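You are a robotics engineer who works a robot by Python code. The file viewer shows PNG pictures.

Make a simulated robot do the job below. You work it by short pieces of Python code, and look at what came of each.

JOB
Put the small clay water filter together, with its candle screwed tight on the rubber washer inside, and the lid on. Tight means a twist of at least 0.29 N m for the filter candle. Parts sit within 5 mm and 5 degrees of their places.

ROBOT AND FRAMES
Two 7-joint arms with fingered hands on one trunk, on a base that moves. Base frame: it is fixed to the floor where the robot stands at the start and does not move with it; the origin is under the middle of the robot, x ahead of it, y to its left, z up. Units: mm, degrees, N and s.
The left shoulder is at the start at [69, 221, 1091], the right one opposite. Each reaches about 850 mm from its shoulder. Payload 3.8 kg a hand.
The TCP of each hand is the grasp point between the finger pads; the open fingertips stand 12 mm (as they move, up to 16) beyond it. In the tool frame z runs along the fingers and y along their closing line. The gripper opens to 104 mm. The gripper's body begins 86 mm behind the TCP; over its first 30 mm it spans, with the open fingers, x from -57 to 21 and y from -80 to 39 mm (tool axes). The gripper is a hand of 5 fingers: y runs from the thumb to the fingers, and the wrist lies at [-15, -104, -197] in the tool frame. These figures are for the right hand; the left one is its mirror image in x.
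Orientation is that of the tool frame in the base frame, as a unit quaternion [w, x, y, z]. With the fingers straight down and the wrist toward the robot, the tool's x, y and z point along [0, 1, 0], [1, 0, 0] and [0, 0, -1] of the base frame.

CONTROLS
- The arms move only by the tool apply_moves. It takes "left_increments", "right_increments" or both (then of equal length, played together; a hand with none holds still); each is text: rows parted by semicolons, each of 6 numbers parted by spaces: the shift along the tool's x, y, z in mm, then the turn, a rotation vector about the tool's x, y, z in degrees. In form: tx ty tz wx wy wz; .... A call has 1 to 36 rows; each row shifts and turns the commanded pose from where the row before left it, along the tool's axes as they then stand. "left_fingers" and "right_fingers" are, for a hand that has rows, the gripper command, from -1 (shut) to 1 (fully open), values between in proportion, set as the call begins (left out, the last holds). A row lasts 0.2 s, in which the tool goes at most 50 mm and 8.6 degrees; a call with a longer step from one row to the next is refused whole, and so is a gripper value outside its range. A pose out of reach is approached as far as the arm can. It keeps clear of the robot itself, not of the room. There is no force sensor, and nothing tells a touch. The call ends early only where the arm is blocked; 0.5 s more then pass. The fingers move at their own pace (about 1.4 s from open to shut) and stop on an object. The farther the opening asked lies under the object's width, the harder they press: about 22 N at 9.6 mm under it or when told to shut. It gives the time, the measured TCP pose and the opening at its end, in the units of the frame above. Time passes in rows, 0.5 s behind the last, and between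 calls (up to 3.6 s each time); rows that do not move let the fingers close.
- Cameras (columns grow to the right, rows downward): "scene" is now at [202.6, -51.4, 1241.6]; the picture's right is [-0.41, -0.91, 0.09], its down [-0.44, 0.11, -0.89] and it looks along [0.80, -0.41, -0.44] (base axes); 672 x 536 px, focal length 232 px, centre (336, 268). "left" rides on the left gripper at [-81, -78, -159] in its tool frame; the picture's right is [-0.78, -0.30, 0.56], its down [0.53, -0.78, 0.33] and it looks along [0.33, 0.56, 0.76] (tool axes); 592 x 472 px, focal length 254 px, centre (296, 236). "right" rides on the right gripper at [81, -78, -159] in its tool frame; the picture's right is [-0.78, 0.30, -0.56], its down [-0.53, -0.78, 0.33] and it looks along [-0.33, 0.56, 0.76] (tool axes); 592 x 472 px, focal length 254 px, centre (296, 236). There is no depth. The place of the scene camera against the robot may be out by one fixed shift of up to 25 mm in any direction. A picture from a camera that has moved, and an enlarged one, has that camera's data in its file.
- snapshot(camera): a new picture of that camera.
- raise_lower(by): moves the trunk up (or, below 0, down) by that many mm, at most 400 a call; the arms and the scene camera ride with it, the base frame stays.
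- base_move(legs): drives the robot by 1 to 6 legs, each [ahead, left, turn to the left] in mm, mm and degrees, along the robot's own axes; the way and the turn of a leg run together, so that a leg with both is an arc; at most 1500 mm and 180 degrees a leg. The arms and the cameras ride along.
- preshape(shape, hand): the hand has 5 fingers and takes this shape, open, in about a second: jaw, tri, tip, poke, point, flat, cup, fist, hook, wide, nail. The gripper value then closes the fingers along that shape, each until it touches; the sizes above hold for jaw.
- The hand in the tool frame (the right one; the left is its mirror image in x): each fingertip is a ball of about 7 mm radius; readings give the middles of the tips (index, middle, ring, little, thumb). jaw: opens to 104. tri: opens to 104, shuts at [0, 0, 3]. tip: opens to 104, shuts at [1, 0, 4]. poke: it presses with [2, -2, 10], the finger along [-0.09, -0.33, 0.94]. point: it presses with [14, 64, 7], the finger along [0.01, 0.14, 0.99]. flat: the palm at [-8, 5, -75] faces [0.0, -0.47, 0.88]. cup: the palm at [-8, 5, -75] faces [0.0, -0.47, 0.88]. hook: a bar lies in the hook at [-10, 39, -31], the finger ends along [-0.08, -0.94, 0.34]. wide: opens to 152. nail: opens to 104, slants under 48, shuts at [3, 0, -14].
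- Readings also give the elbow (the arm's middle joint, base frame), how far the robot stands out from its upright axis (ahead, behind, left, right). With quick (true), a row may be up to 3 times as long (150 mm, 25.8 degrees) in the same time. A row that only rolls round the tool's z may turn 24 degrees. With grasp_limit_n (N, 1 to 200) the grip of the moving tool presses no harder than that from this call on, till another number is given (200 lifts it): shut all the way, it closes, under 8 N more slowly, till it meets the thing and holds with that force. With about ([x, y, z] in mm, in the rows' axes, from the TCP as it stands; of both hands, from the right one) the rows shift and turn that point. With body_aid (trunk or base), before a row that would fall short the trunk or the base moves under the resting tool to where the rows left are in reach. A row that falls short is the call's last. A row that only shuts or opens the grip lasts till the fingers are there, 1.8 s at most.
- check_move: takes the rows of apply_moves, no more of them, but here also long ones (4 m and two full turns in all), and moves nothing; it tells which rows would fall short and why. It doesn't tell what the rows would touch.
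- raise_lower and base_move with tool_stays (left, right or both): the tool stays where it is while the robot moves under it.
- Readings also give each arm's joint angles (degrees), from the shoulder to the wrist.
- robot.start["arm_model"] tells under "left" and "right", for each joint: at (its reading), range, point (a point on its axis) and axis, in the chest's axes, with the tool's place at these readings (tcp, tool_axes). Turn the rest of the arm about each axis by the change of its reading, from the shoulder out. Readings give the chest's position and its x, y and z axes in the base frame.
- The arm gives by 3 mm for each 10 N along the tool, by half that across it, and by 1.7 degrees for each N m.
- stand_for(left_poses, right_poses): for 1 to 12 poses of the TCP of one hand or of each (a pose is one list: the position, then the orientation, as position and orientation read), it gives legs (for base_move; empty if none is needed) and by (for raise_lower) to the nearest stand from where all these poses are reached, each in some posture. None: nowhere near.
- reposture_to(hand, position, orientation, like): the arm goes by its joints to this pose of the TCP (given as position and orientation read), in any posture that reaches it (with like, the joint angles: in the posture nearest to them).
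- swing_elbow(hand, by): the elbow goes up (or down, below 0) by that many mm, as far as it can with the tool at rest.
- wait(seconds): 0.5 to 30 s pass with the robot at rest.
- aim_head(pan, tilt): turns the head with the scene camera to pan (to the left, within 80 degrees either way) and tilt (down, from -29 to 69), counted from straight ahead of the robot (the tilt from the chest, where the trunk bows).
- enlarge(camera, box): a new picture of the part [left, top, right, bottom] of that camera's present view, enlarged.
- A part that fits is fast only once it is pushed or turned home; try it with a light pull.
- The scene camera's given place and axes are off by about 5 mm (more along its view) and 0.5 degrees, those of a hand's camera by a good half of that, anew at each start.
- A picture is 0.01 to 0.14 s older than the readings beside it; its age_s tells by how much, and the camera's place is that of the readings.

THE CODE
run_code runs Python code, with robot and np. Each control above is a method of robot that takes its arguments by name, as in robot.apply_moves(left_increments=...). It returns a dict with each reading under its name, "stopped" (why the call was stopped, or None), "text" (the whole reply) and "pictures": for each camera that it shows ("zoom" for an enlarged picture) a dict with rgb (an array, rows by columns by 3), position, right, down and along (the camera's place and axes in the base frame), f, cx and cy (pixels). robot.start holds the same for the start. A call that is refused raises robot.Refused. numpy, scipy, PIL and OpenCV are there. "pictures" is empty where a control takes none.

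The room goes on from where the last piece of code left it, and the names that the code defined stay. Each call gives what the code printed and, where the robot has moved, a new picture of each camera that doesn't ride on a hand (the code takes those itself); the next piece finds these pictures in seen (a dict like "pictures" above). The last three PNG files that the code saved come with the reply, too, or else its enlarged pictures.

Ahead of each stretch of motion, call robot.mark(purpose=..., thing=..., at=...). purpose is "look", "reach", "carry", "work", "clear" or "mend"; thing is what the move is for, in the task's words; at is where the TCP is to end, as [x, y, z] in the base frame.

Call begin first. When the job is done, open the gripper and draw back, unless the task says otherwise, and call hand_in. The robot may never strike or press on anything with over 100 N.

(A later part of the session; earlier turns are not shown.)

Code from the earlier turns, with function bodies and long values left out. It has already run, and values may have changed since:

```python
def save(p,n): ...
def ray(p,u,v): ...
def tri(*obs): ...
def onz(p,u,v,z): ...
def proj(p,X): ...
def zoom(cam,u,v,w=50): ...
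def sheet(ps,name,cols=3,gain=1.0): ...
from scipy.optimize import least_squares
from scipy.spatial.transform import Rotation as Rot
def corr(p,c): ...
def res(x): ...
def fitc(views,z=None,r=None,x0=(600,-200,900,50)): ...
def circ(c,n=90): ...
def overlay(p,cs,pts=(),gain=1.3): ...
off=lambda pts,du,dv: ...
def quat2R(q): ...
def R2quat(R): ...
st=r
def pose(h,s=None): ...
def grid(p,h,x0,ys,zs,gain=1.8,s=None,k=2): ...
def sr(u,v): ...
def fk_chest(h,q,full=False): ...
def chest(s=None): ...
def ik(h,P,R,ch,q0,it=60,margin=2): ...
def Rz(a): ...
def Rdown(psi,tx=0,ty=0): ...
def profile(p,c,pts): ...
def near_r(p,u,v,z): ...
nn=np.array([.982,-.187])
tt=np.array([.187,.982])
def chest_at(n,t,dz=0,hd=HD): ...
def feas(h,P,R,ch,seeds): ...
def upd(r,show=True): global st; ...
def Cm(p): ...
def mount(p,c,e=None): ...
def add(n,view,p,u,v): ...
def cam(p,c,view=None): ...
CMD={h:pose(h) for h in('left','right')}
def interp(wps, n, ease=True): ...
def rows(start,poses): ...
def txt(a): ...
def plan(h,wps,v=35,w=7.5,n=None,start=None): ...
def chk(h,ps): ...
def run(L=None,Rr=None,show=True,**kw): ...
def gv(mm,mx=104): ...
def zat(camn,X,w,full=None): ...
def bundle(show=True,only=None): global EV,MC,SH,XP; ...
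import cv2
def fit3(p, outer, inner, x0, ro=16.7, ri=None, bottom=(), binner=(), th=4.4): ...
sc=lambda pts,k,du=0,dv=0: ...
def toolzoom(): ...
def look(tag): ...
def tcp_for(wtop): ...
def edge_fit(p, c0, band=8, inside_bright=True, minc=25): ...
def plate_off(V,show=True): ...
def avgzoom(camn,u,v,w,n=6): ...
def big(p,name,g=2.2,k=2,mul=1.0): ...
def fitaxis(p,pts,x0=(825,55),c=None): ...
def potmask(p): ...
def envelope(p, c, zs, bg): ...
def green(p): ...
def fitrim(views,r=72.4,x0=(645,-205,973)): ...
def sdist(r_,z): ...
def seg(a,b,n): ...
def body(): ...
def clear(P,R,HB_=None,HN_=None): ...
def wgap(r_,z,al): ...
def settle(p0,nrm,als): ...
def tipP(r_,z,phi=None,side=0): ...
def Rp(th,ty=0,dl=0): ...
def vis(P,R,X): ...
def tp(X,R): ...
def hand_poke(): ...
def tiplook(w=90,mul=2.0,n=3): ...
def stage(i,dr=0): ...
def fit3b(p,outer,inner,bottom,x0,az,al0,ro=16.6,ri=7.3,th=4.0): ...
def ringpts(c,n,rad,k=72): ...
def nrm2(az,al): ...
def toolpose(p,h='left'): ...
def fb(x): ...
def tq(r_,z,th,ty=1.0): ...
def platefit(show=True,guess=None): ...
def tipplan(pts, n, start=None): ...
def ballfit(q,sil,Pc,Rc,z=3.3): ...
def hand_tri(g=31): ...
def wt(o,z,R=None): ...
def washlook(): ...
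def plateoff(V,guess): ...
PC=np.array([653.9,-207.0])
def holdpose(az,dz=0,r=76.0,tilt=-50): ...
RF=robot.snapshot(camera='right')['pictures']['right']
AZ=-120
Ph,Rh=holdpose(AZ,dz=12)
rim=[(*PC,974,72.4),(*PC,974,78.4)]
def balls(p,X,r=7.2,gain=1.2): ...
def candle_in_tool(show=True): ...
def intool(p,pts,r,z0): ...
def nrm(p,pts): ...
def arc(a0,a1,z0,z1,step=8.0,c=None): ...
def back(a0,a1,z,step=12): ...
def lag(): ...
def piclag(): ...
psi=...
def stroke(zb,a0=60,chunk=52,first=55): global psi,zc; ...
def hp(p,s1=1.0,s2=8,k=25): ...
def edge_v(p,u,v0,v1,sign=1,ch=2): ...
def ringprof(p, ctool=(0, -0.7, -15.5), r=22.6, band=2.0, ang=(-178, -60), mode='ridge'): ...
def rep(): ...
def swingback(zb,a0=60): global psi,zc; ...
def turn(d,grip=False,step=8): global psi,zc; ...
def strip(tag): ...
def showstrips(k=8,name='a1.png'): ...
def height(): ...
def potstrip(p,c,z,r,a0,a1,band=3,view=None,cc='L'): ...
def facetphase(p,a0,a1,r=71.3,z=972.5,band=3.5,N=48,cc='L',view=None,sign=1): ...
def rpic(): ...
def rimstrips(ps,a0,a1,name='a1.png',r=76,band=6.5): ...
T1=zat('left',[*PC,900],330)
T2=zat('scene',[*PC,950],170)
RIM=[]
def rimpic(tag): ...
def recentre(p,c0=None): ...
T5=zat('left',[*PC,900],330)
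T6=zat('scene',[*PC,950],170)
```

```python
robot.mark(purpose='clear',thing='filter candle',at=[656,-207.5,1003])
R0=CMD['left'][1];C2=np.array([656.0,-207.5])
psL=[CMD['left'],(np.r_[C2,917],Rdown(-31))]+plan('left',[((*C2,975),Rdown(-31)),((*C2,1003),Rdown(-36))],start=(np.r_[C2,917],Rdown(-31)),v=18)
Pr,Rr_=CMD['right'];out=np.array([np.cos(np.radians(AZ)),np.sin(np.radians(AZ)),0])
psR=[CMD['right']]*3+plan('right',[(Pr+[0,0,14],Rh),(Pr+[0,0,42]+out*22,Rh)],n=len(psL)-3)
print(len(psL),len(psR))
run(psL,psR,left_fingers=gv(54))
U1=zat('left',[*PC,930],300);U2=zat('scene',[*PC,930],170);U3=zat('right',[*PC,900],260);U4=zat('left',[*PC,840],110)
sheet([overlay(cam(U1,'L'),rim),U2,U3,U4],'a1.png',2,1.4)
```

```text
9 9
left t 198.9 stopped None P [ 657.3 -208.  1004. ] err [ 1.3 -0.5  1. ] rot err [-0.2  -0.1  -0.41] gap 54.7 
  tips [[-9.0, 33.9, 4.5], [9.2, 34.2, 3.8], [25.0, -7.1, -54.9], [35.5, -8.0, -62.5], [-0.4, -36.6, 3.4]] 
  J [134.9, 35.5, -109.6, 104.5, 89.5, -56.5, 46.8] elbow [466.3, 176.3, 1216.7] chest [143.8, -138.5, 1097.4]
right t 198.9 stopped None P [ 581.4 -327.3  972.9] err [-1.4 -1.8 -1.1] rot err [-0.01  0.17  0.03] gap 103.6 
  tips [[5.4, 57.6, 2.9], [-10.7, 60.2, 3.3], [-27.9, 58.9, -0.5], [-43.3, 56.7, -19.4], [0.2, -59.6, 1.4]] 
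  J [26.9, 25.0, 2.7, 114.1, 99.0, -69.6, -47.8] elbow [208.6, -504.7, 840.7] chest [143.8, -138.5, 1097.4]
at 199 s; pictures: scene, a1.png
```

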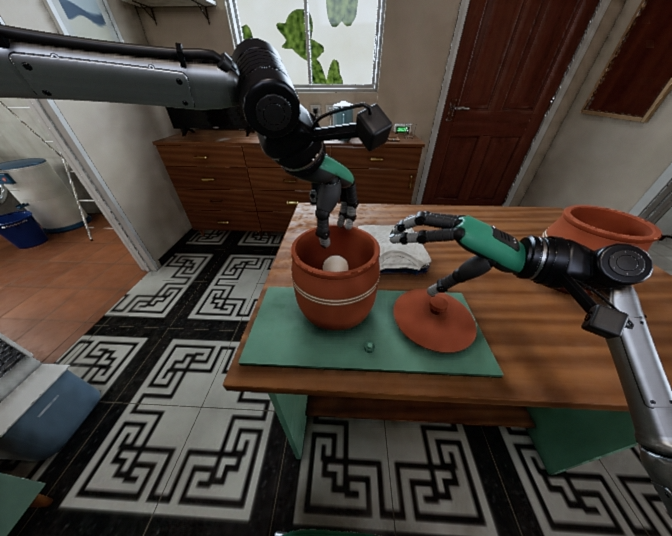

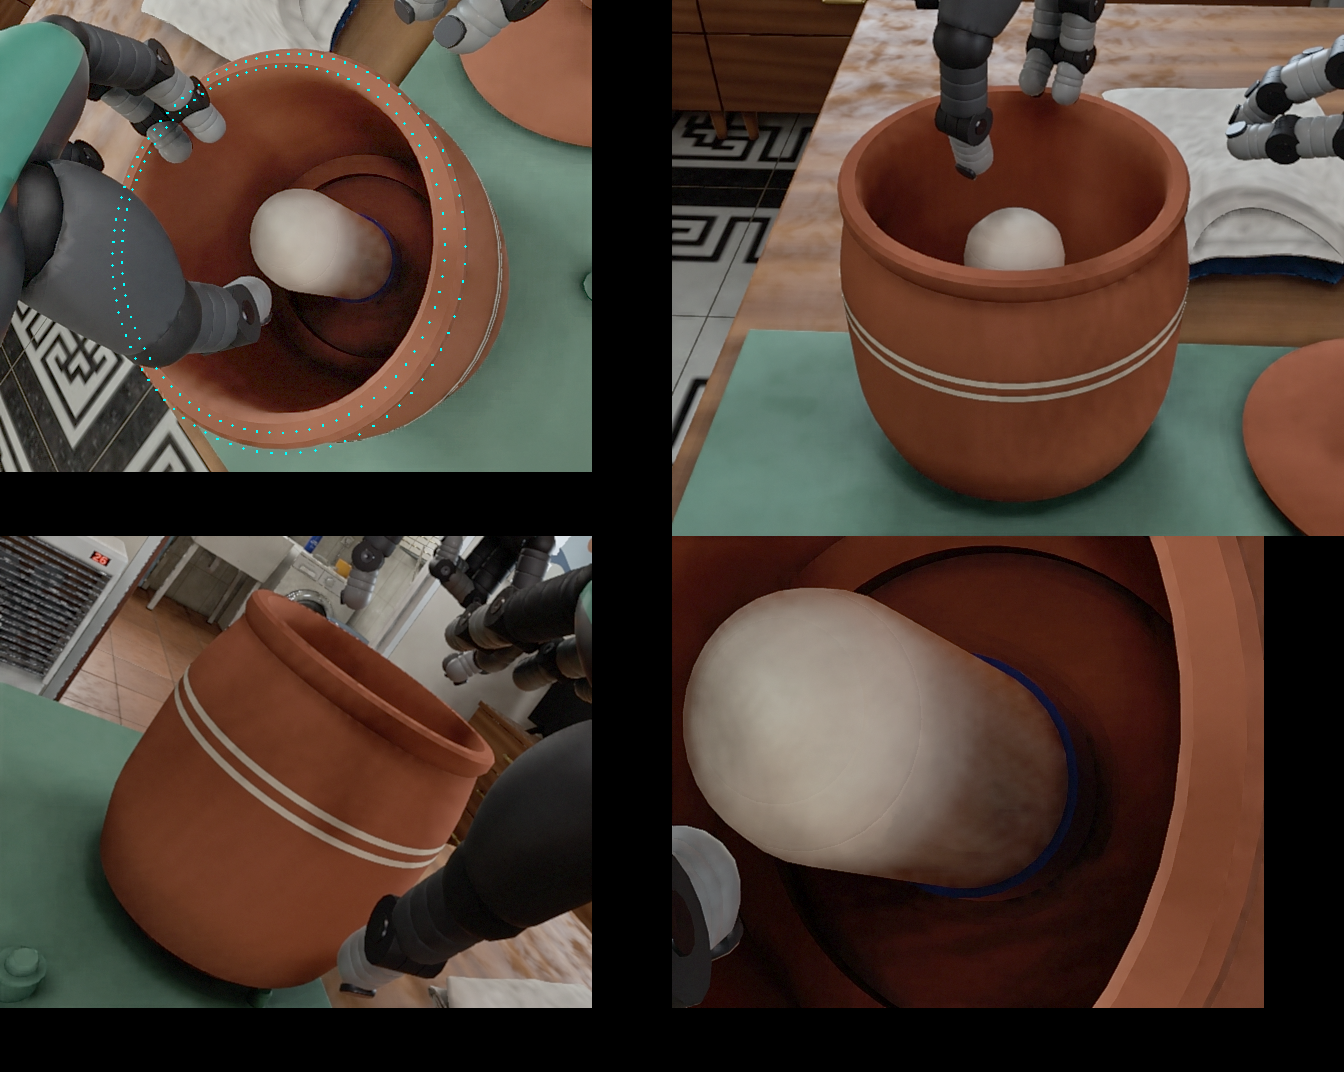

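```python
big(U1,'a1.png',1.2,2);big(U2,'a2.png',1.2,2)
cR=cam(RF,'R')
for n,(u,v),z in(('table right near',(648,748),800),('table right far',(738,355),800),('door bottom a',(705,695),0),('plant',(680,765),250),('leg',(440,690),0)):
    print(n,(lambda X:(X.round(0),round(X[:2]@nn),round(X[:2]@tt)))(onz(cR,u/2,v/2,z)))
```

```text
table right near (array([  313., -1047.,   800.]), 503, -969)
table right far (array([ 1062., -1200.,   800.]), 1267, -979)
door bottom a (array([  528., -1941.,     0.]), 881, -1807)
plant (array([  305., -1613.,   250.]), 601, -1526)
leg (array([  379., -1030.,     0.]), 564, -941)
at 199 s; pictures: a1.png, a2.png
```

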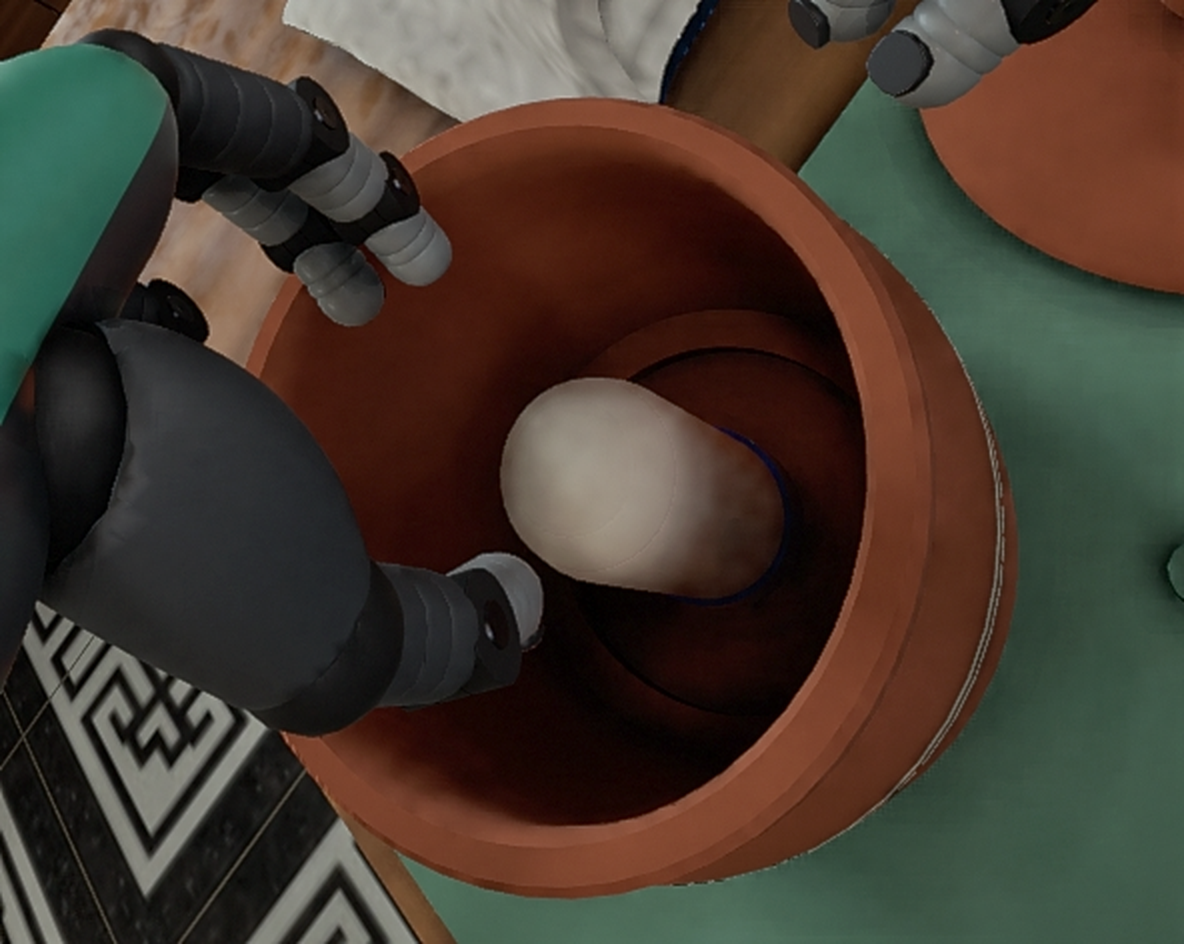

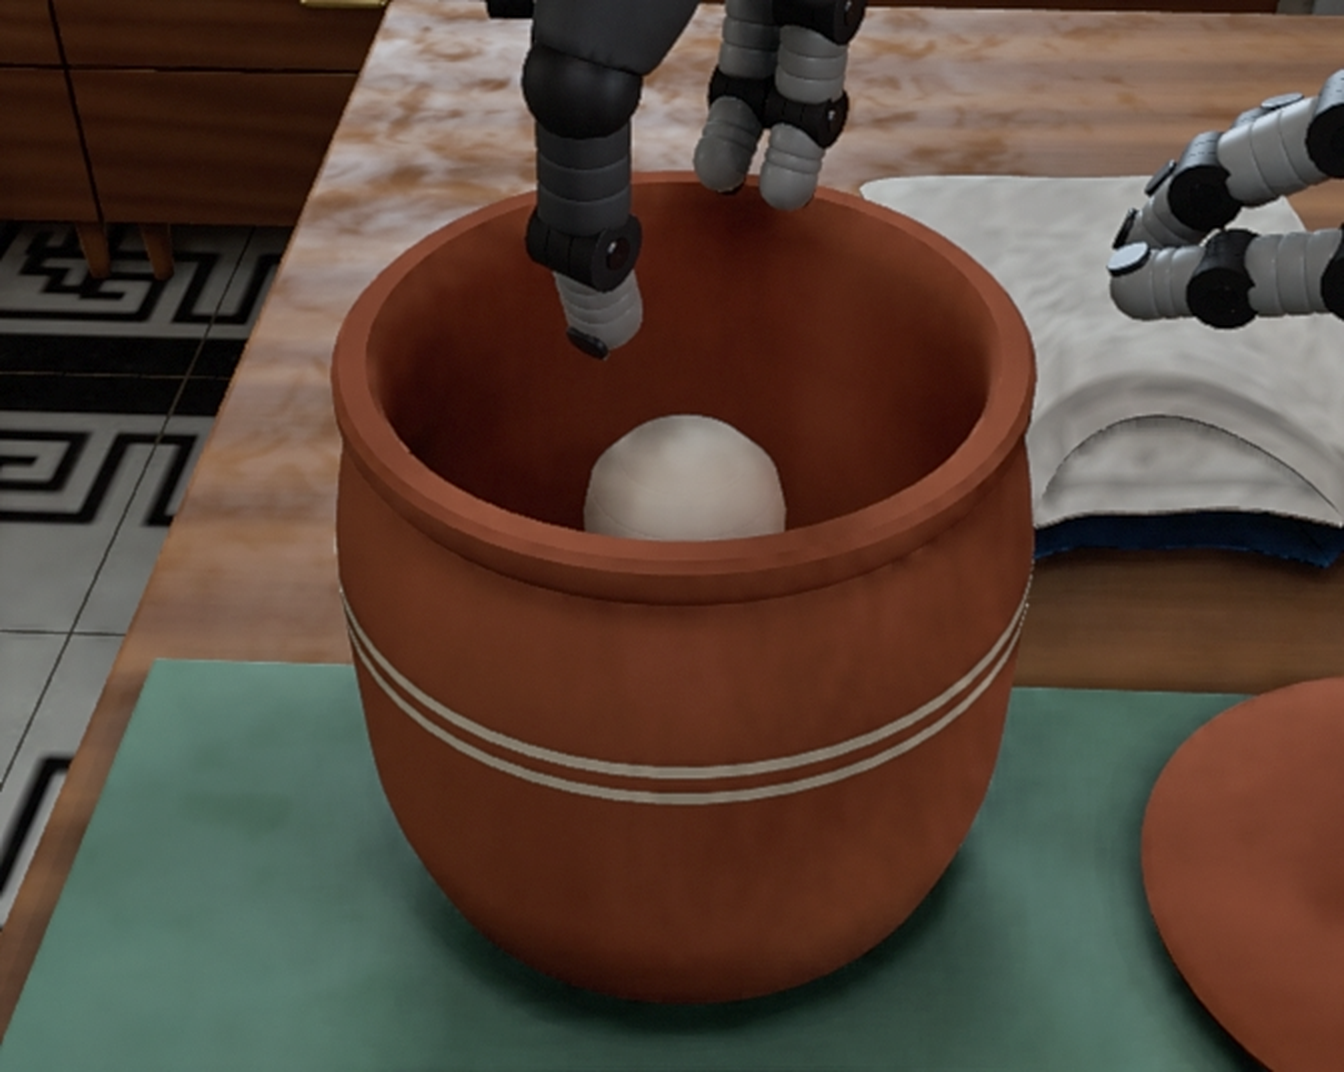

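```python
cU=cam(U1,'L');cV=cam(U2,'S','S2')
inU=sc([(420,172),(500,137),(590,126),(690,150),(780,215),(840,300),(872,410),(874,520),(848,630),(790,735),(700,810),(600,843),(520,845),(440,826),(370,785),(268,365),(300,290)],2)
outU=sc([(470,122),(580,99),(690,120),(790,185),(865,275),(908,390),(915,510),(890,640),(825,760),(730,845),(610,885),(510,887),(420,860)],2)
inV=sc([(530,207),(440,255),(385,310),(366,370),(385,432),(820,200),(920,243),(985,305),(1003,370),(985,437)],2)
print(fitc([(cU,inU)],r=72.6,x0=(*PC,974,72)),fitc([(cU,outU)],r=78.4,x0=(*PC,974,72)),fitc([(cU,inU),(cV,inV)],x0=(*PC,974,72)),fitc([(cV,inV)],z=974,x0=(*PC,974,72)),toolpose(U1)[0])
LC=np.array([676.5,-810.5]);print(LC@nn,LC@tt)
def pinch(h,c,z,r=72.6,rot=0):
    az=(79.2 if h=='left' else -100.8)+rot
    return np.r_[c+r*np.array([np.cos(np.radians(az)),np.sin(np.radians(az))]),z],Rdown(az+180)
Pc=np.array([657,-207.5])
for h in('left','right'):
    q=st[h+'_joint angles']
    for z in(1010,958):
        q,ok=ik(h,*pinch(h,Pc,z),chest(),q);print(h,z,ok,q.round(0))
cp,cR_=chest()
for n_,dz in((170,170),(170,100),(170,0),(190,170)):
    chh=(cp+np.r_[(n_-134)*nn+(-669+111)*tt,dz],cR_)
    for h in('left','right'):
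        q,ok=ik(h,*pinch(h,Pc,958),chest(),st[h+'_joint angles'])
        print(n_,dz,h,[(lambda a:(a[1],a[0].round(0).tolist()))(ik(h,*pinch(h,LC,z),chh,q)) for z in(1140,1105)])
print(robot.stand_for(left_poses=[[*pinch('left',LC,z)[0],*Rot.from_matrix(pinch('left',LC,z)[1]).as_quat()[[3,0,1,2]]] for z in(1105,1170)],right_poses=[[*pinch('right',LC,z)[0],*Rot.from_matrix(pinch('right',LC,z)[1]).as_quat()[[3,0,1,2]]] for z in(1105,1170)])['text'])
```

```text
(array([ 656.7, -208.2,  972.5,   72.6]), np.float64(0.74)) (array([ 656.3, -207.9,  974.4,   78.4]), np.float64(0.62)) (array([ 657.3, -208. ,  971.7,   73.1]), np.float64(1.22)) (array([ 653.8, -207.5,  974. ,   72.7]), np.float64(0.95)) [ 656.91713273 -208.23944289 1003.16771431]
815.8865 -669.4055
left 1010 True [117.  42. -93.  82. 129. -75. -51.]
left 958 True [113.  43. -95.  85. 126. -70. -53.]
right 1010 True [  82.   20.  -38.   80.   85. -101.  -38.]
right 958 True [ 76.  22. -39.  83.  83. -97. -40.]
170 170 left [(True, [111.0, 19.0, -93.0, 45.0, 130.0, -80.0, -66.0]), (True, [108.0, 20.0, -94.0, 47.0, 129.0, -76.0, -67.0])]
170 170 right [(True, [91.0, 11.0, -40.0, 45.0, 80.0, -97.0, -61.0]), (True, [87.0, 12.0, -40.0, 47.0, 80.0, -95.0, -63.0])]
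170 100 left [(True, [117.0, 15.0, -92.0, 36.0, 131.0, -87.0, -65.0]), (True, [114.0, 17.0, -93.0, 41.0, 130.0, -83.0, -65.0])]
170 100 right [(True, [102.0, 8.0, -39.0, 35.0, 81.0, -102.0, -62.0]), (True, [96.0, 10.0, -39.0, 41.0, 81.0, -100.0, -61.0])]
170 0 left [(False, [125.0, 7.0, -90.0, 21.0, 132.0, -98.0, -65.0]), (False, [122.0, -1.0, -91.0, 5.0, 131.0, -101.0, -72.0])]
170 0 right [(False, [116.0, 4.0, -39.0, 23.0, 82.0, -107.0, -62.0]), (False, [115.0, 2.0, -40.0, 17.0, 81.0, -105.0, -67.0])]
190 170 left [(True, [112.0, 25.0, -94.0, 56.0, 129.0, -76.0, -62.0]), (True, [109.0, 26.0, -95.0, 58.0, 128.0, -73.0, -63.0])]
190 170 right [(True, [87.0, 15.0, -39.0, 56.0, 81.0, -98.0, -56.0]), (True, [83.0, 16.0, -39.0, 57.0, 81.0, -96.0, -58.0])]
legs: [[225.0, -525.0, 0.0]]
by: 0.0
at 199 s; pictures: scene
```

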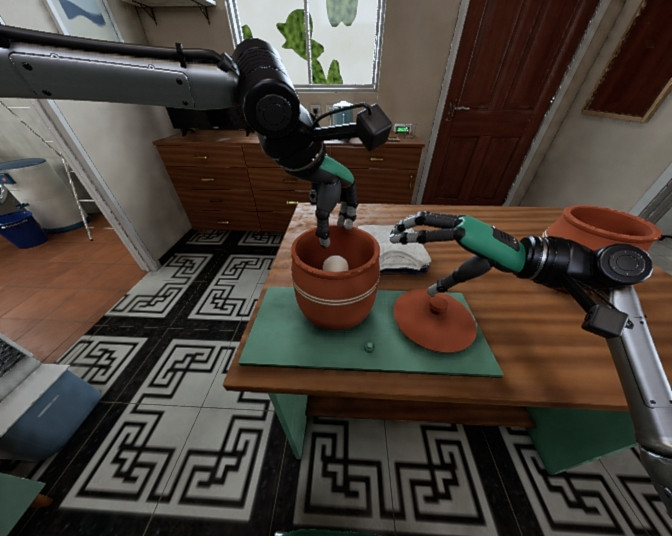

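```python
PC=np.array([656.5,-208.0]);rim=[(*PC,974,72.4),(*PC,974,78.4)]
robot.mark(purpose='reach',thing='upper pot',at=list(pinch('right',PC,958)[0].round(0)))
r=robot.preshape(shape='tri',hand='right');upd(r,False);print(r['right_fingertips'],r['right_position'],r['stopped'])
PL,RL=pinch('left',PC,1000);PRr,RR=pinch('right',PC,1000)
Pr,_=CMD['right']
psR=plan('right',[((Pr+PRr)/2+[-6,-14,18],Rdown(70,-27)),(PRr,RR)],v=20,w=6.5)
psL=plan('left',[((CMD['left'][0]+PL)/2+[0,0,3],Rdown(-70)),(PL,RL)],n=len(psR))
print(len(psR),np.abs(rows(CMD['left'],psL)[:,3:]).max())
print(robot.check_move(left_increments=txt(rows(CMD['left'],psL)),right_increments=txt(rows(CMD['right'],psR)))['text'])
HBt,HNt=hand_tri(46);mir=HBt*[-1,1,1,1];tipsR=np.array([[8.7,59,3.5,7.2],[-8.7,59,3.5,7.2],[0,-60,3,7.2],[8.7,30,3.5,7.2],[-8.7,30,3.5,7.2],[0,-30,3,7.2]])
for (a,A),(b,B_) in zip(psL,psR):
    XL=a+HBt[:,:3]@A.T;M=np.r_[mir,tipsR];XR=b+M[:,:3]@B_.T
    d=np.linalg.norm(XL[:,None]-XR[None],axis=2)-HBt[:,3][:,None]-M[:,3][None]
    print(b.round(0),'hands',d.min().round(0),'R-pot',(sdist(np.linalg.norm(XR[:,:2]-PC,axis=1),XR[:,2])-M[:,3]).min().round(0))
```

```text
[[9.1, 58.7, 2.8], [-9.0, 58.5, 3.9], [-25.3, -6.6, -51.5], [-35.9, -8.4, -55.6], [0.6, -59.2, 2.2]] [581.6, -327.3, 972.7] None
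11 7.200000000000012
every row is in reach
left fingertips at the last pose, as now bent (base frame): [[655.0, -168.0, 997.0], [673.0, -172.0, 997.0], [697.0, -135.0, 1056.0], [708.0, -136.0, 1063.0], [678.0, -101.0, 998.0]]
right fingertips at the last pose, as now bent (base frame): [[644.0, -222.0, 997.0], [662.0, -225.0, 996.0], [666.0, -292.0, 1052.0], [676.0, -296.0, 1055.0], [631.0, -339.0, 998.0]]
[ 584. -325.  978.] hands 75.0 R-pot 36.0
[ 588. -325.  985.] hands 70.0 R-pot 37.0
[ 593. -323.  995.] hands 61.0 R-pot 39.0
[ 599. -320. 1002.] hands 53.0 R-pot 39.0
[ 605. -317. 1005.] hands 47.0 R-pot 37.0
[ 612. -313. 1005.] hands 43.0 R-pot 33.0
[ 619. -307. 1005.] hands 39.0 R-pot 29.0
[ 627. -299. 1004.] hands 35.0 R-pot 26.0
[ 635. -290. 1003.] hands 33.0 R-pot 26.0
[ 640. -283. 1001.] hands 28.0 R-pot 28.0
[ 643. -279. 1000.] hands 25.0 R-pot 26.0
at 200 s; pictures: scene
```

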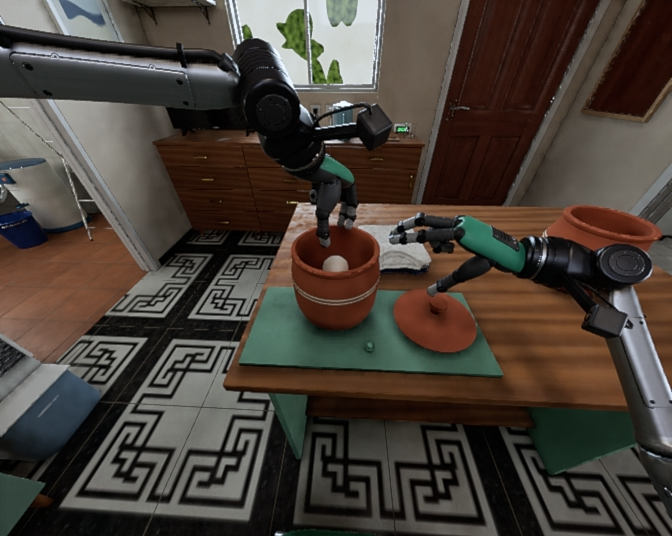

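```python
run(psL,psR,left_fingers=gv(40),right_fingers=gv(40))
V1=zat('left',[*PC,960],330);V2=zat('right',[*PC,960],330);V3=zat('scene',[*PC,980],170)
sheet([overlay(cam(V1,'L'),rim),overlay(cam(V2,'R'),rim),overlay(cam(V3,'S','S2'),rim)],'a1.png',2,1.1)
print(toolpose(V1)[0],toolpose(V2,'right')[0])
```

```text
left t 202.9 stopped None P [ 672.5 -137.5 1000.9] err [ 2.4 -0.8  0.9] rot err [-0.35 -0.08 -0.34] gap 40.2 
  tips [[-8.9, 27.7, 3.9], [8.9, 28.0, 3.8], [25.0, -7.1, -54.9], [36.2, -7.7, -62.1], [-0.5, -27.0, 3.2]] 
  J [116.7, 42.2, -92.9, 82.3, 128.4, -73.9, -51.8] elbow [480.8, 198.5, 1145.9] chest [143.1, -139.8, 1096.2]
right t 202.9 stopped None P [ 640.7 -281.4  999.6] err [-2.2 -2.1 -0.4] rot err [ 0.02  0.23 -0.11] gap 40.2 
  tips [[8.3, 27.5, 4.0], [-8.9, 27.2, 4.2], [-25.2, -7.6, -54.7], [-37.0, -8.0, -61.5], [-0.6, -27.8, 2.3]] 
  J [80.6, 19.3, -36.0, 81.1, 83.6, -101.5, -38.1] elbow [388.7, -493.5, 1006.9] chest [143.1, -139.8, 1096.2]
[ 671.95814156 -136.29400853 1001.7586452 ] [ 642.61818305 -281.921213    999.82846938]
at 203 s; pictures: scene, a1.png
```

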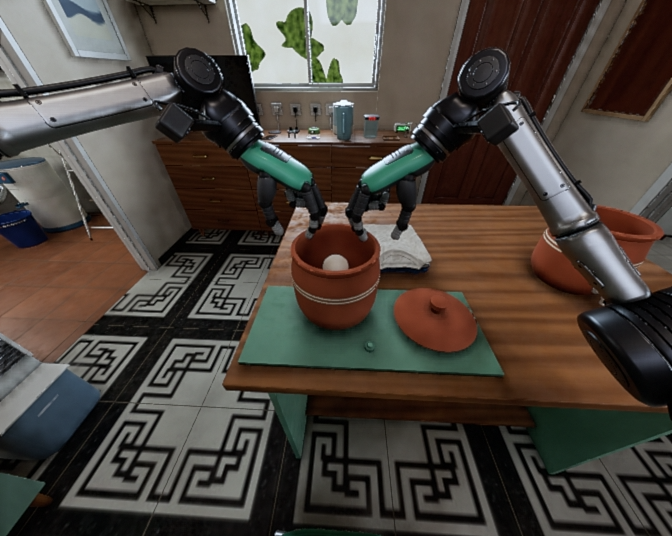

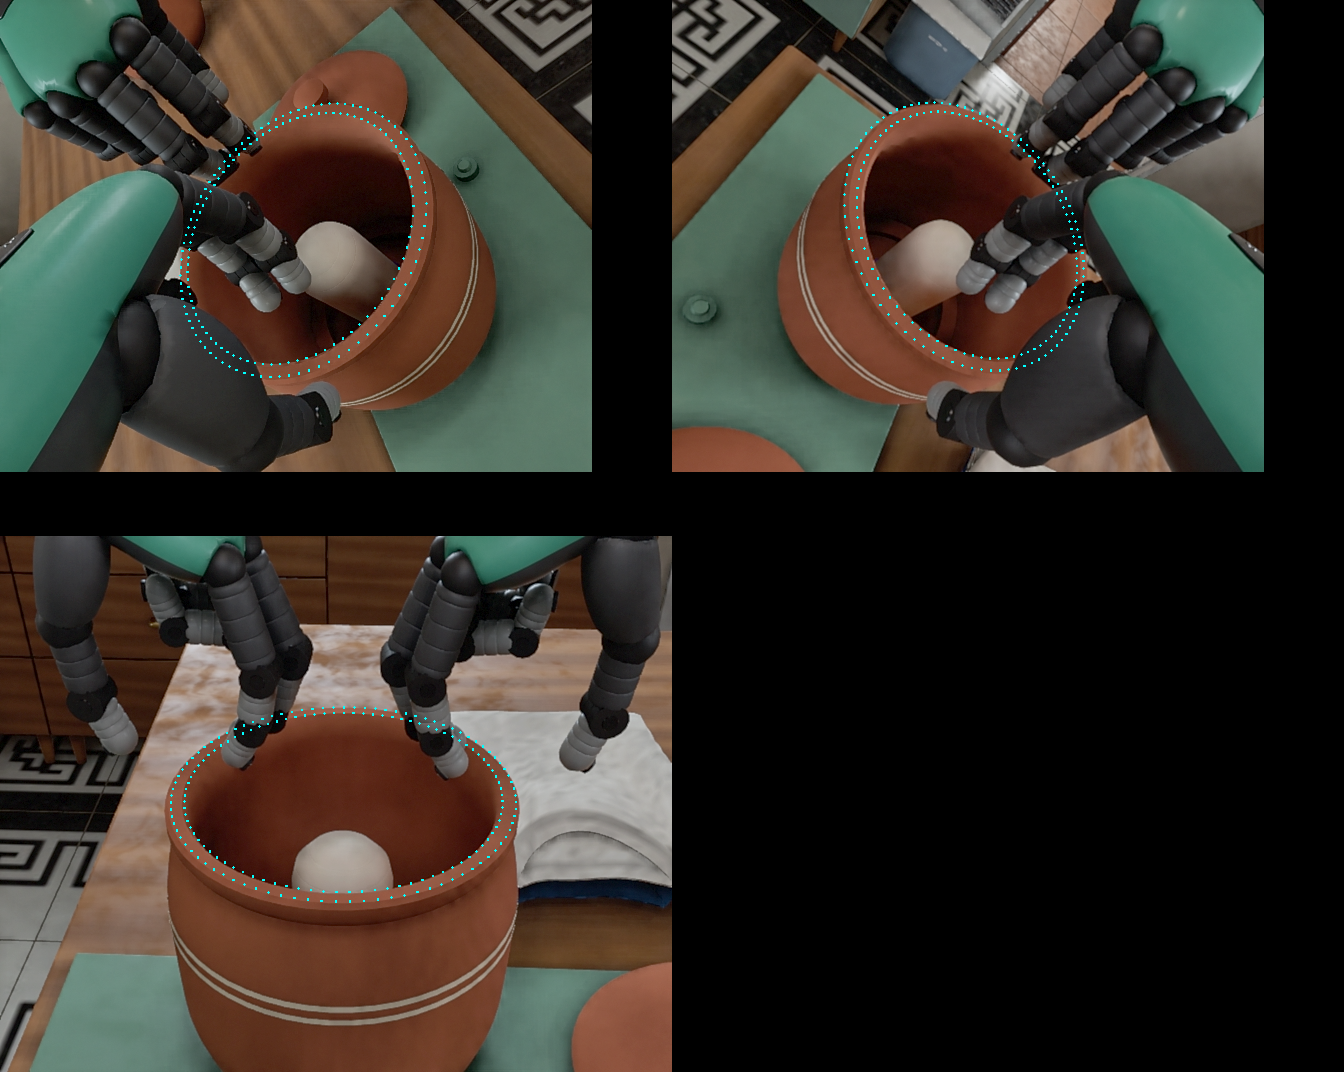

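```python
V4=zat('left',[*PC,974],190);V5=zat('right',[*PC,974],190)
big(overlay(cam(V4,'L'),rim,gain=1),'a1.png',1.3,2);big(overlay(cam(V5,'R'),rim,gain=1),'a2.png',1.3,2)
```

```text
at 203 s; pictures: a1.png, a2.png
```

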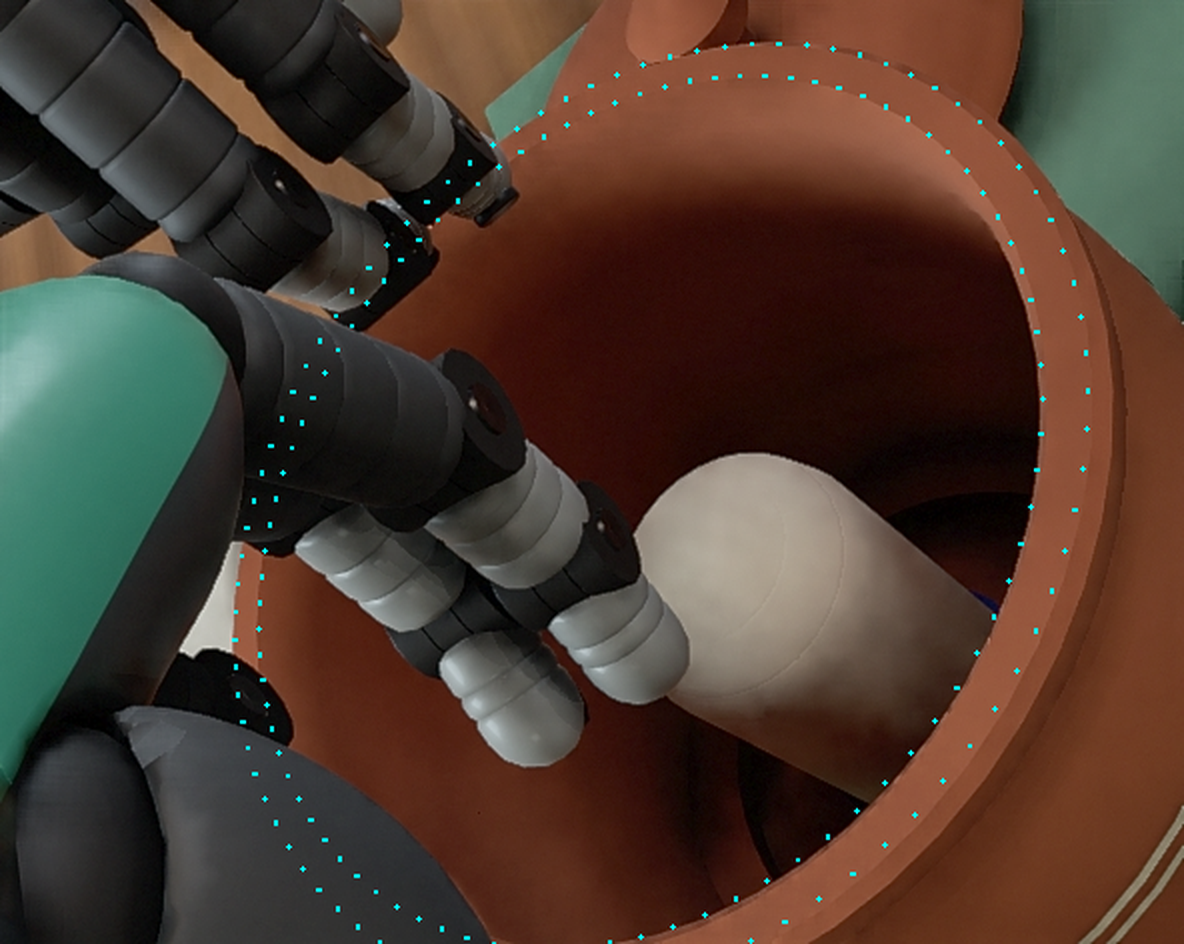

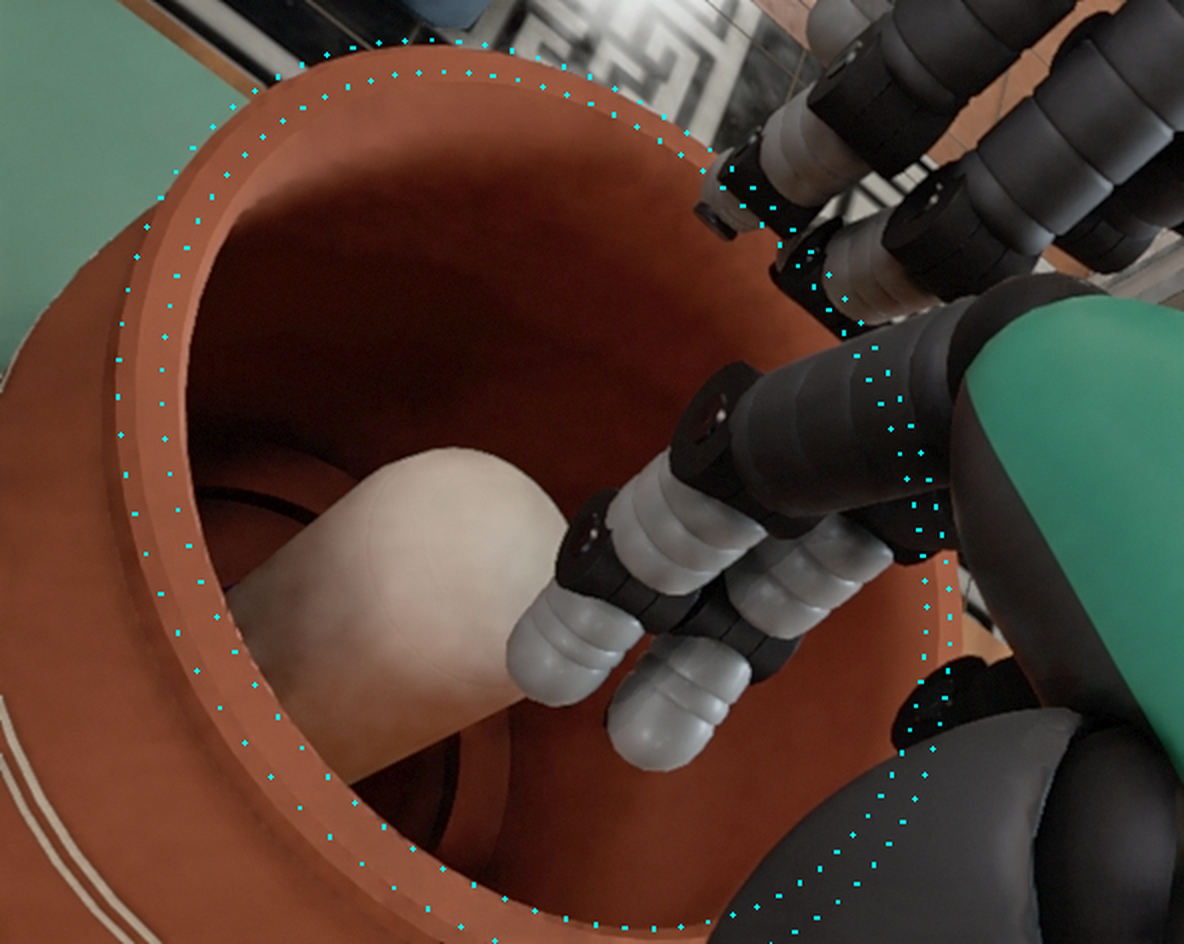

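```python
inR_=sc([(177,400),(183,300),(215,215),(280,135),(370,88),(460,82),(550,98),(640,135),(200,550),(250,670),(330,780),(430,868),(540,922),(938,620)],2)
ouR_=sc([(135,400),(145,270),(190,170),(270,92),(420,46),(560,68),(155,560),(215,690),(300,800),(400,880),(962,620)],2)
inL_=sc([(1045,400),(1025,270),(985,195),(900,118),(800,80),(700,83),(600,113),(262,600),(1035,530),(990,660),(910,775),(810,865),(700,928)],2)
ouL_=sc([(1090,400),(1070,260),(1010,150),(900,68),(780,45),(1075,540),(1020,680),(930,805),(820,905),(236,600)],2)
for h,p,c,a,b in(('left',V4,'L',inL_,ouL_),('right',V5,'R',inR_,ouR_)):
    TP,TR=toolpose(p,h);q=cam(p,c)
    for pts,r in((a,72.6),(b,78.4)):
        f=fitc([(q,pts)],r=r,x0=(*PC,973,r));print(h,f,'centre in tool',(TR.T@(f[0][:3]-TP)).round(1))
```

```text
left (array([ 656.7, -206.5,  974.1,   72.6]), np.float64(0.7)) centre in tool [-1.3 71.6 28.2]
left (array([ 656.4, -206.9,  974.8,   78.4]), np.float64(0.27)) centre in tool [-1.6 72.1 27.5]
right (array([ 658.5, -209.2,  974.3,   72.6]), np.float64(0.82)) centre in tool [-2.  74.5 25.2]
right (array([ 658.2, -208.5,  974.8,   78.4]), np.float64(1.0)) centre in tool [-1.5 75.2 24.7]
at 203 s; pictures: none, as the robot has not moved
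```

```python
PL2=PL+RL@np.array([-1.5,-0.5,44.0]);PR2=PRr+RR@np.array([-1.5,2.0,42.0])
psL=plan('left',[(PL2,RL)],n=5);psR=plan('right',[(PR2,RR)],n=5)
run(psL,psR)
run([psL[-1]],[psR[-1]],left_fingers=-1,right_fingers=-1)
W1=zat('left',pose('left')[0],130);W2=zat('right',pose('right')[0],130);W3=zat('scene',[*PC,960],170)
sheet([W1,W2,W3],'a1.png',2,1.3)
```

```text
left t 204.3 stopped None P [ 669.1 -137.   956.9] err [ 0.4 -1.1  0.9] rot err [-0.35 -0.08 -0.34] gap 40.2 
  tips [[-8.9, 27.7, 3.9], [8.9, 28.0, 3.8], [25.0, -7.1, -54.9], [36.2, -7.7, -62.1], [-0.5, -27.0, 3.2]] 
  J [112.3, 43.9, -93.4, 85.4, 125.8, -70.0, -52.9] elbow [481.1, 204.8, 1128.3] chest [142.9, -139.9, 1096.3]
right t 204.3 stopped None P [ 644.2 -279.7  957.9] err [-0.5 -2.1 -0.1] rot err [ 0.02  0.23 -0.11] gap 40.2 
  tips [[8.3, 27.5, 4.0], [-8.9, 27.2, 4.2], [-25.2, -7.6, -54.7], [-37.0, -8.0, -61.5], [-0.6, -27.8, 2.3]] 
  J [75.8, 20.1, -37.1, 82.7, 81.7, -98.2, -40.3] elbow [384.3, -495.9, 986.1] chest [142.9, -139.9, 1096.3]
left t 207.6 stopped None P [ 669.3 -137.3  956.7] err [ 0.6 -1.4  0.7] rot err [-0.35 -0.08 -0.22] gap 0.0 
  tips [[-10.9, 4.7, 3.4], [7.8, 3.9, 3.5], [25.0, -4.9, -64.6], [37.4, -6.5, -70.0], [-0.7, -10.5, 3.4]] 
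  J [112.3, 43.9, -93.4, 85.5, 125.8, -69.9, -52.8] elbow [481.1, 204.8, 1128.3] chest [143.1, -140.2, 1096.2]
right t 207.6 stopped None P [ 642.4 -278.3  956.2] err [-2.3 -0.7 -1.8] rot err [-0.2   0.36  0.13] gap 4.2 
  tips [[6.1, 4.7, 3.3], [-13.9, 6.0, 2.9], [-25.1, -6.4, -63.9], [-37.4, -5.7, -69.4], [-0.8, -10.8, 1.8]] 
  J [75.8, 20.1, -37.1, 82.7, 81.7, -98.4, -40.3] elbow [384.3, -495.9, 986.1] chest [143.1, -140.2, 1096.2]
at 208 s; pictures: scene, a1.png
```

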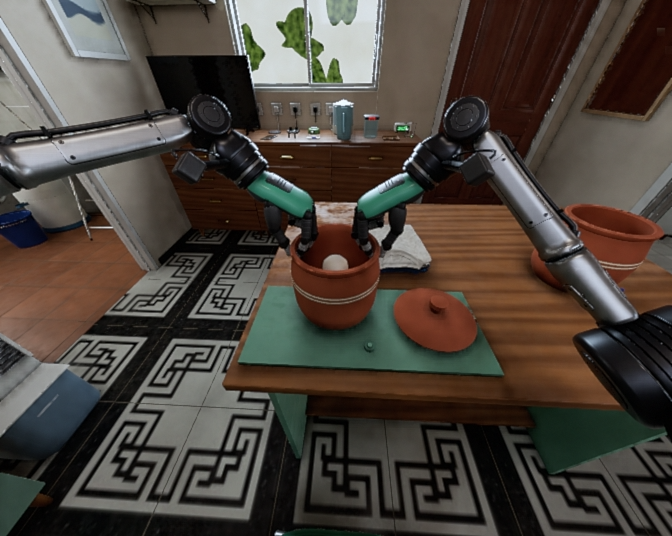

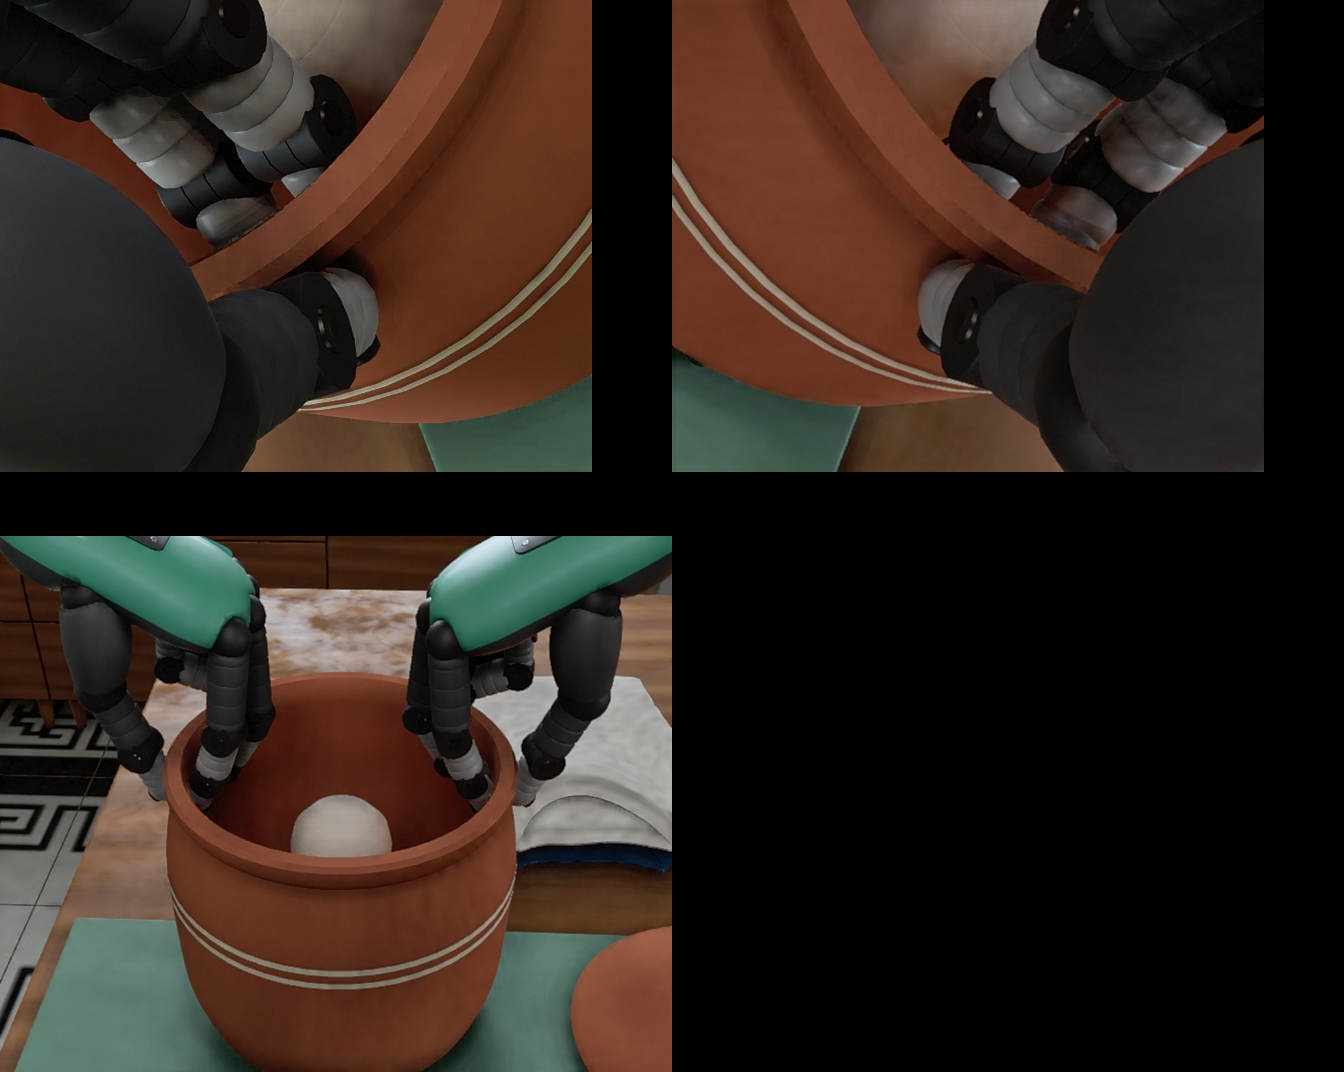

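```python
robot.mark(purpose='carry',thing='upper pot',at=list(pinch('right',LC,1106)[0].round(0)))
psL=plan('left',[(PL2+[0,0,22],RL)],n=5);psR=plan('right',[(PR2+[0,0,22],RR)],n=5)
run(psL,psR)
W4=zat('left',pose('left')[0],130);W5=zat('right',pose('right')[0],130);W6=zat('scene',[*PC,930],170)
sheet([W4,W5,W6],'a1.png',2,1.3)
```

```text
left t 209.7 stopped None P [ 670.1 -135.6  979.7] err [1.4 0.3 1.7] rot err [-0.34  0.03 -0.34] gap 0.0 
  tips [[-6.6, 5.2, 3.9], [7.4, 4.1, 4.7], [25.0, -4.9, -64.6], [37.4, -6.1, -70.8], [0.2, -11.1, 3.1]] 
  J [113.3, 43.3, -92.4, 84.4, 126.4, -71.9, -52.0] elbow [482.4, 202.3, 1138.6] chest [143.2, -138.4, 1099.1]
right t 209.7 stopped None P [ 645.3 -281.1  980.1] err [ 0.6 -3.5  0.1] rot err [-0.08  0.35 -0.22] gap 3.4 
  tips [[6.1, 4.7, 3.3], [-11.7, 4.9, 4.4], [-25.7, -3.1, -64.0], [-36.8, -4.9, -70.5], [-0.8, -10.8, 1.8]] 
  J [77.8, 19.5, -36.5, 81.9, 82.5, -99.9, -39.3] elbow [385.3, -491.7, 1000.9] chest [143.2, -138.4, 1099.1]
at 210 s; pictures: scene, a1.png
```

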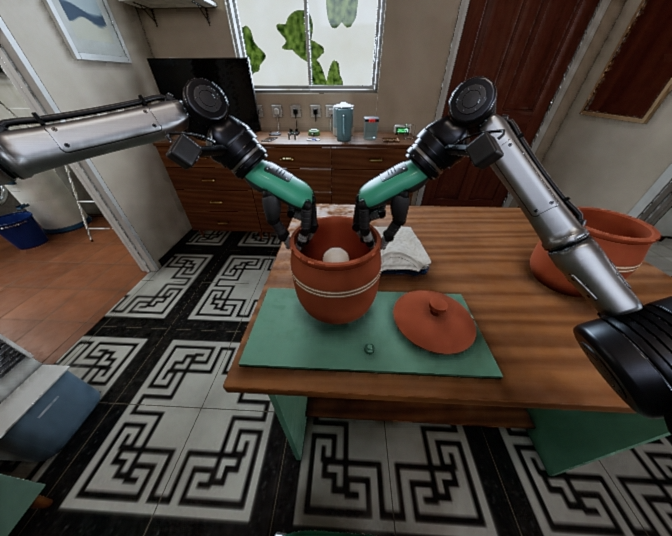

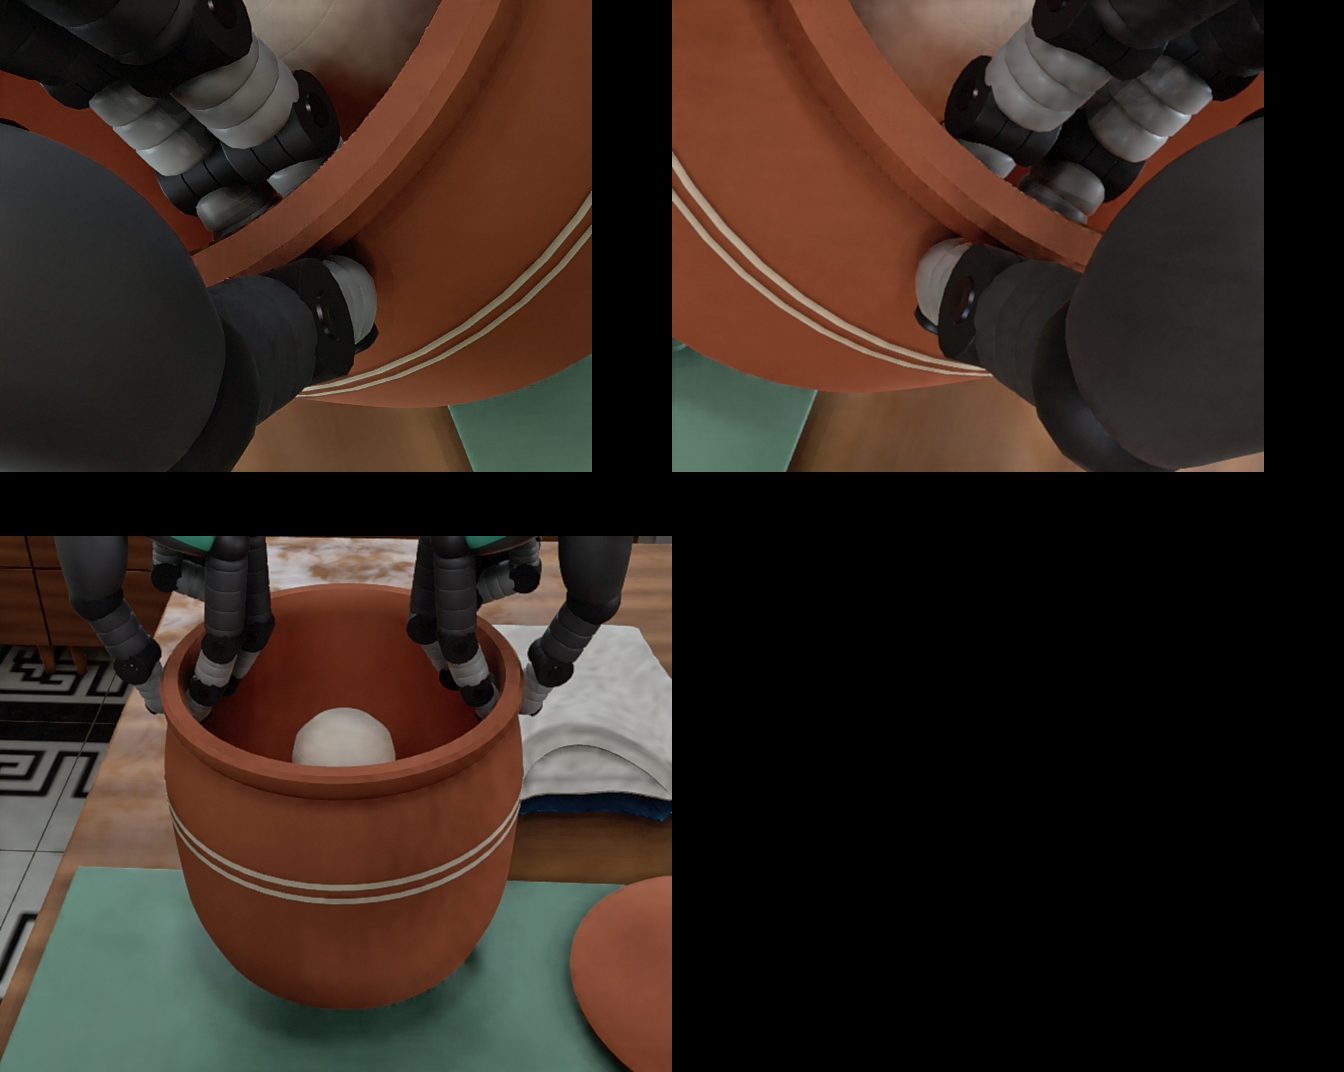

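```python
def fixedpics():
    return robot.enlarge(camera='left',box=[260,170,460,330])['pictures']['zoom'],robot.enlarge(camera='right',box=[132,170,332,330])['pictures']['zoom']
F0=fixedpics()
r=robot.raise_lower(by=160);upd(r);print(r['chest position'],r['chest axes'],r['stands out'],r['left_elbow'],r['right_elbow'])
CMD['left']=pose('left');CMD['right']=pose('right')
F1=fixedpics();sheet([*F0,*F1],'a1.png',2,1.3)
```

```text
t 212.2 stopped None base [110.8, -133.9, -10.8]
left [ 669.9 -136.  1137.5] q [0.001, 0.995, -0.097, 0.0] gap 0.0 tri J [76.4, 27.3, -47.7, 69.2, 93.5, -94.1, -51.8]
right [ 645.  -277.8 1139.7] q [-0.002, 0.092, 0.996, -0.001] gap 3.5 tri J [70.6, 11.6, -31.8, 66.4, 74.0, -101.5, -49.5]
[97.5, -128.6, 1264.4] [[0.9811, -0.1887, -0.0426], [0.1888, 0.982, -0.0002], [0.0419, -0.0079, 0.9991]] [617.0, 371.0, 415.0, 351.0] [456.9, 140.7, 1207.3] [357.4, -445.2, 1177.8]
at 212 s; pictures: scene, a1.png
```

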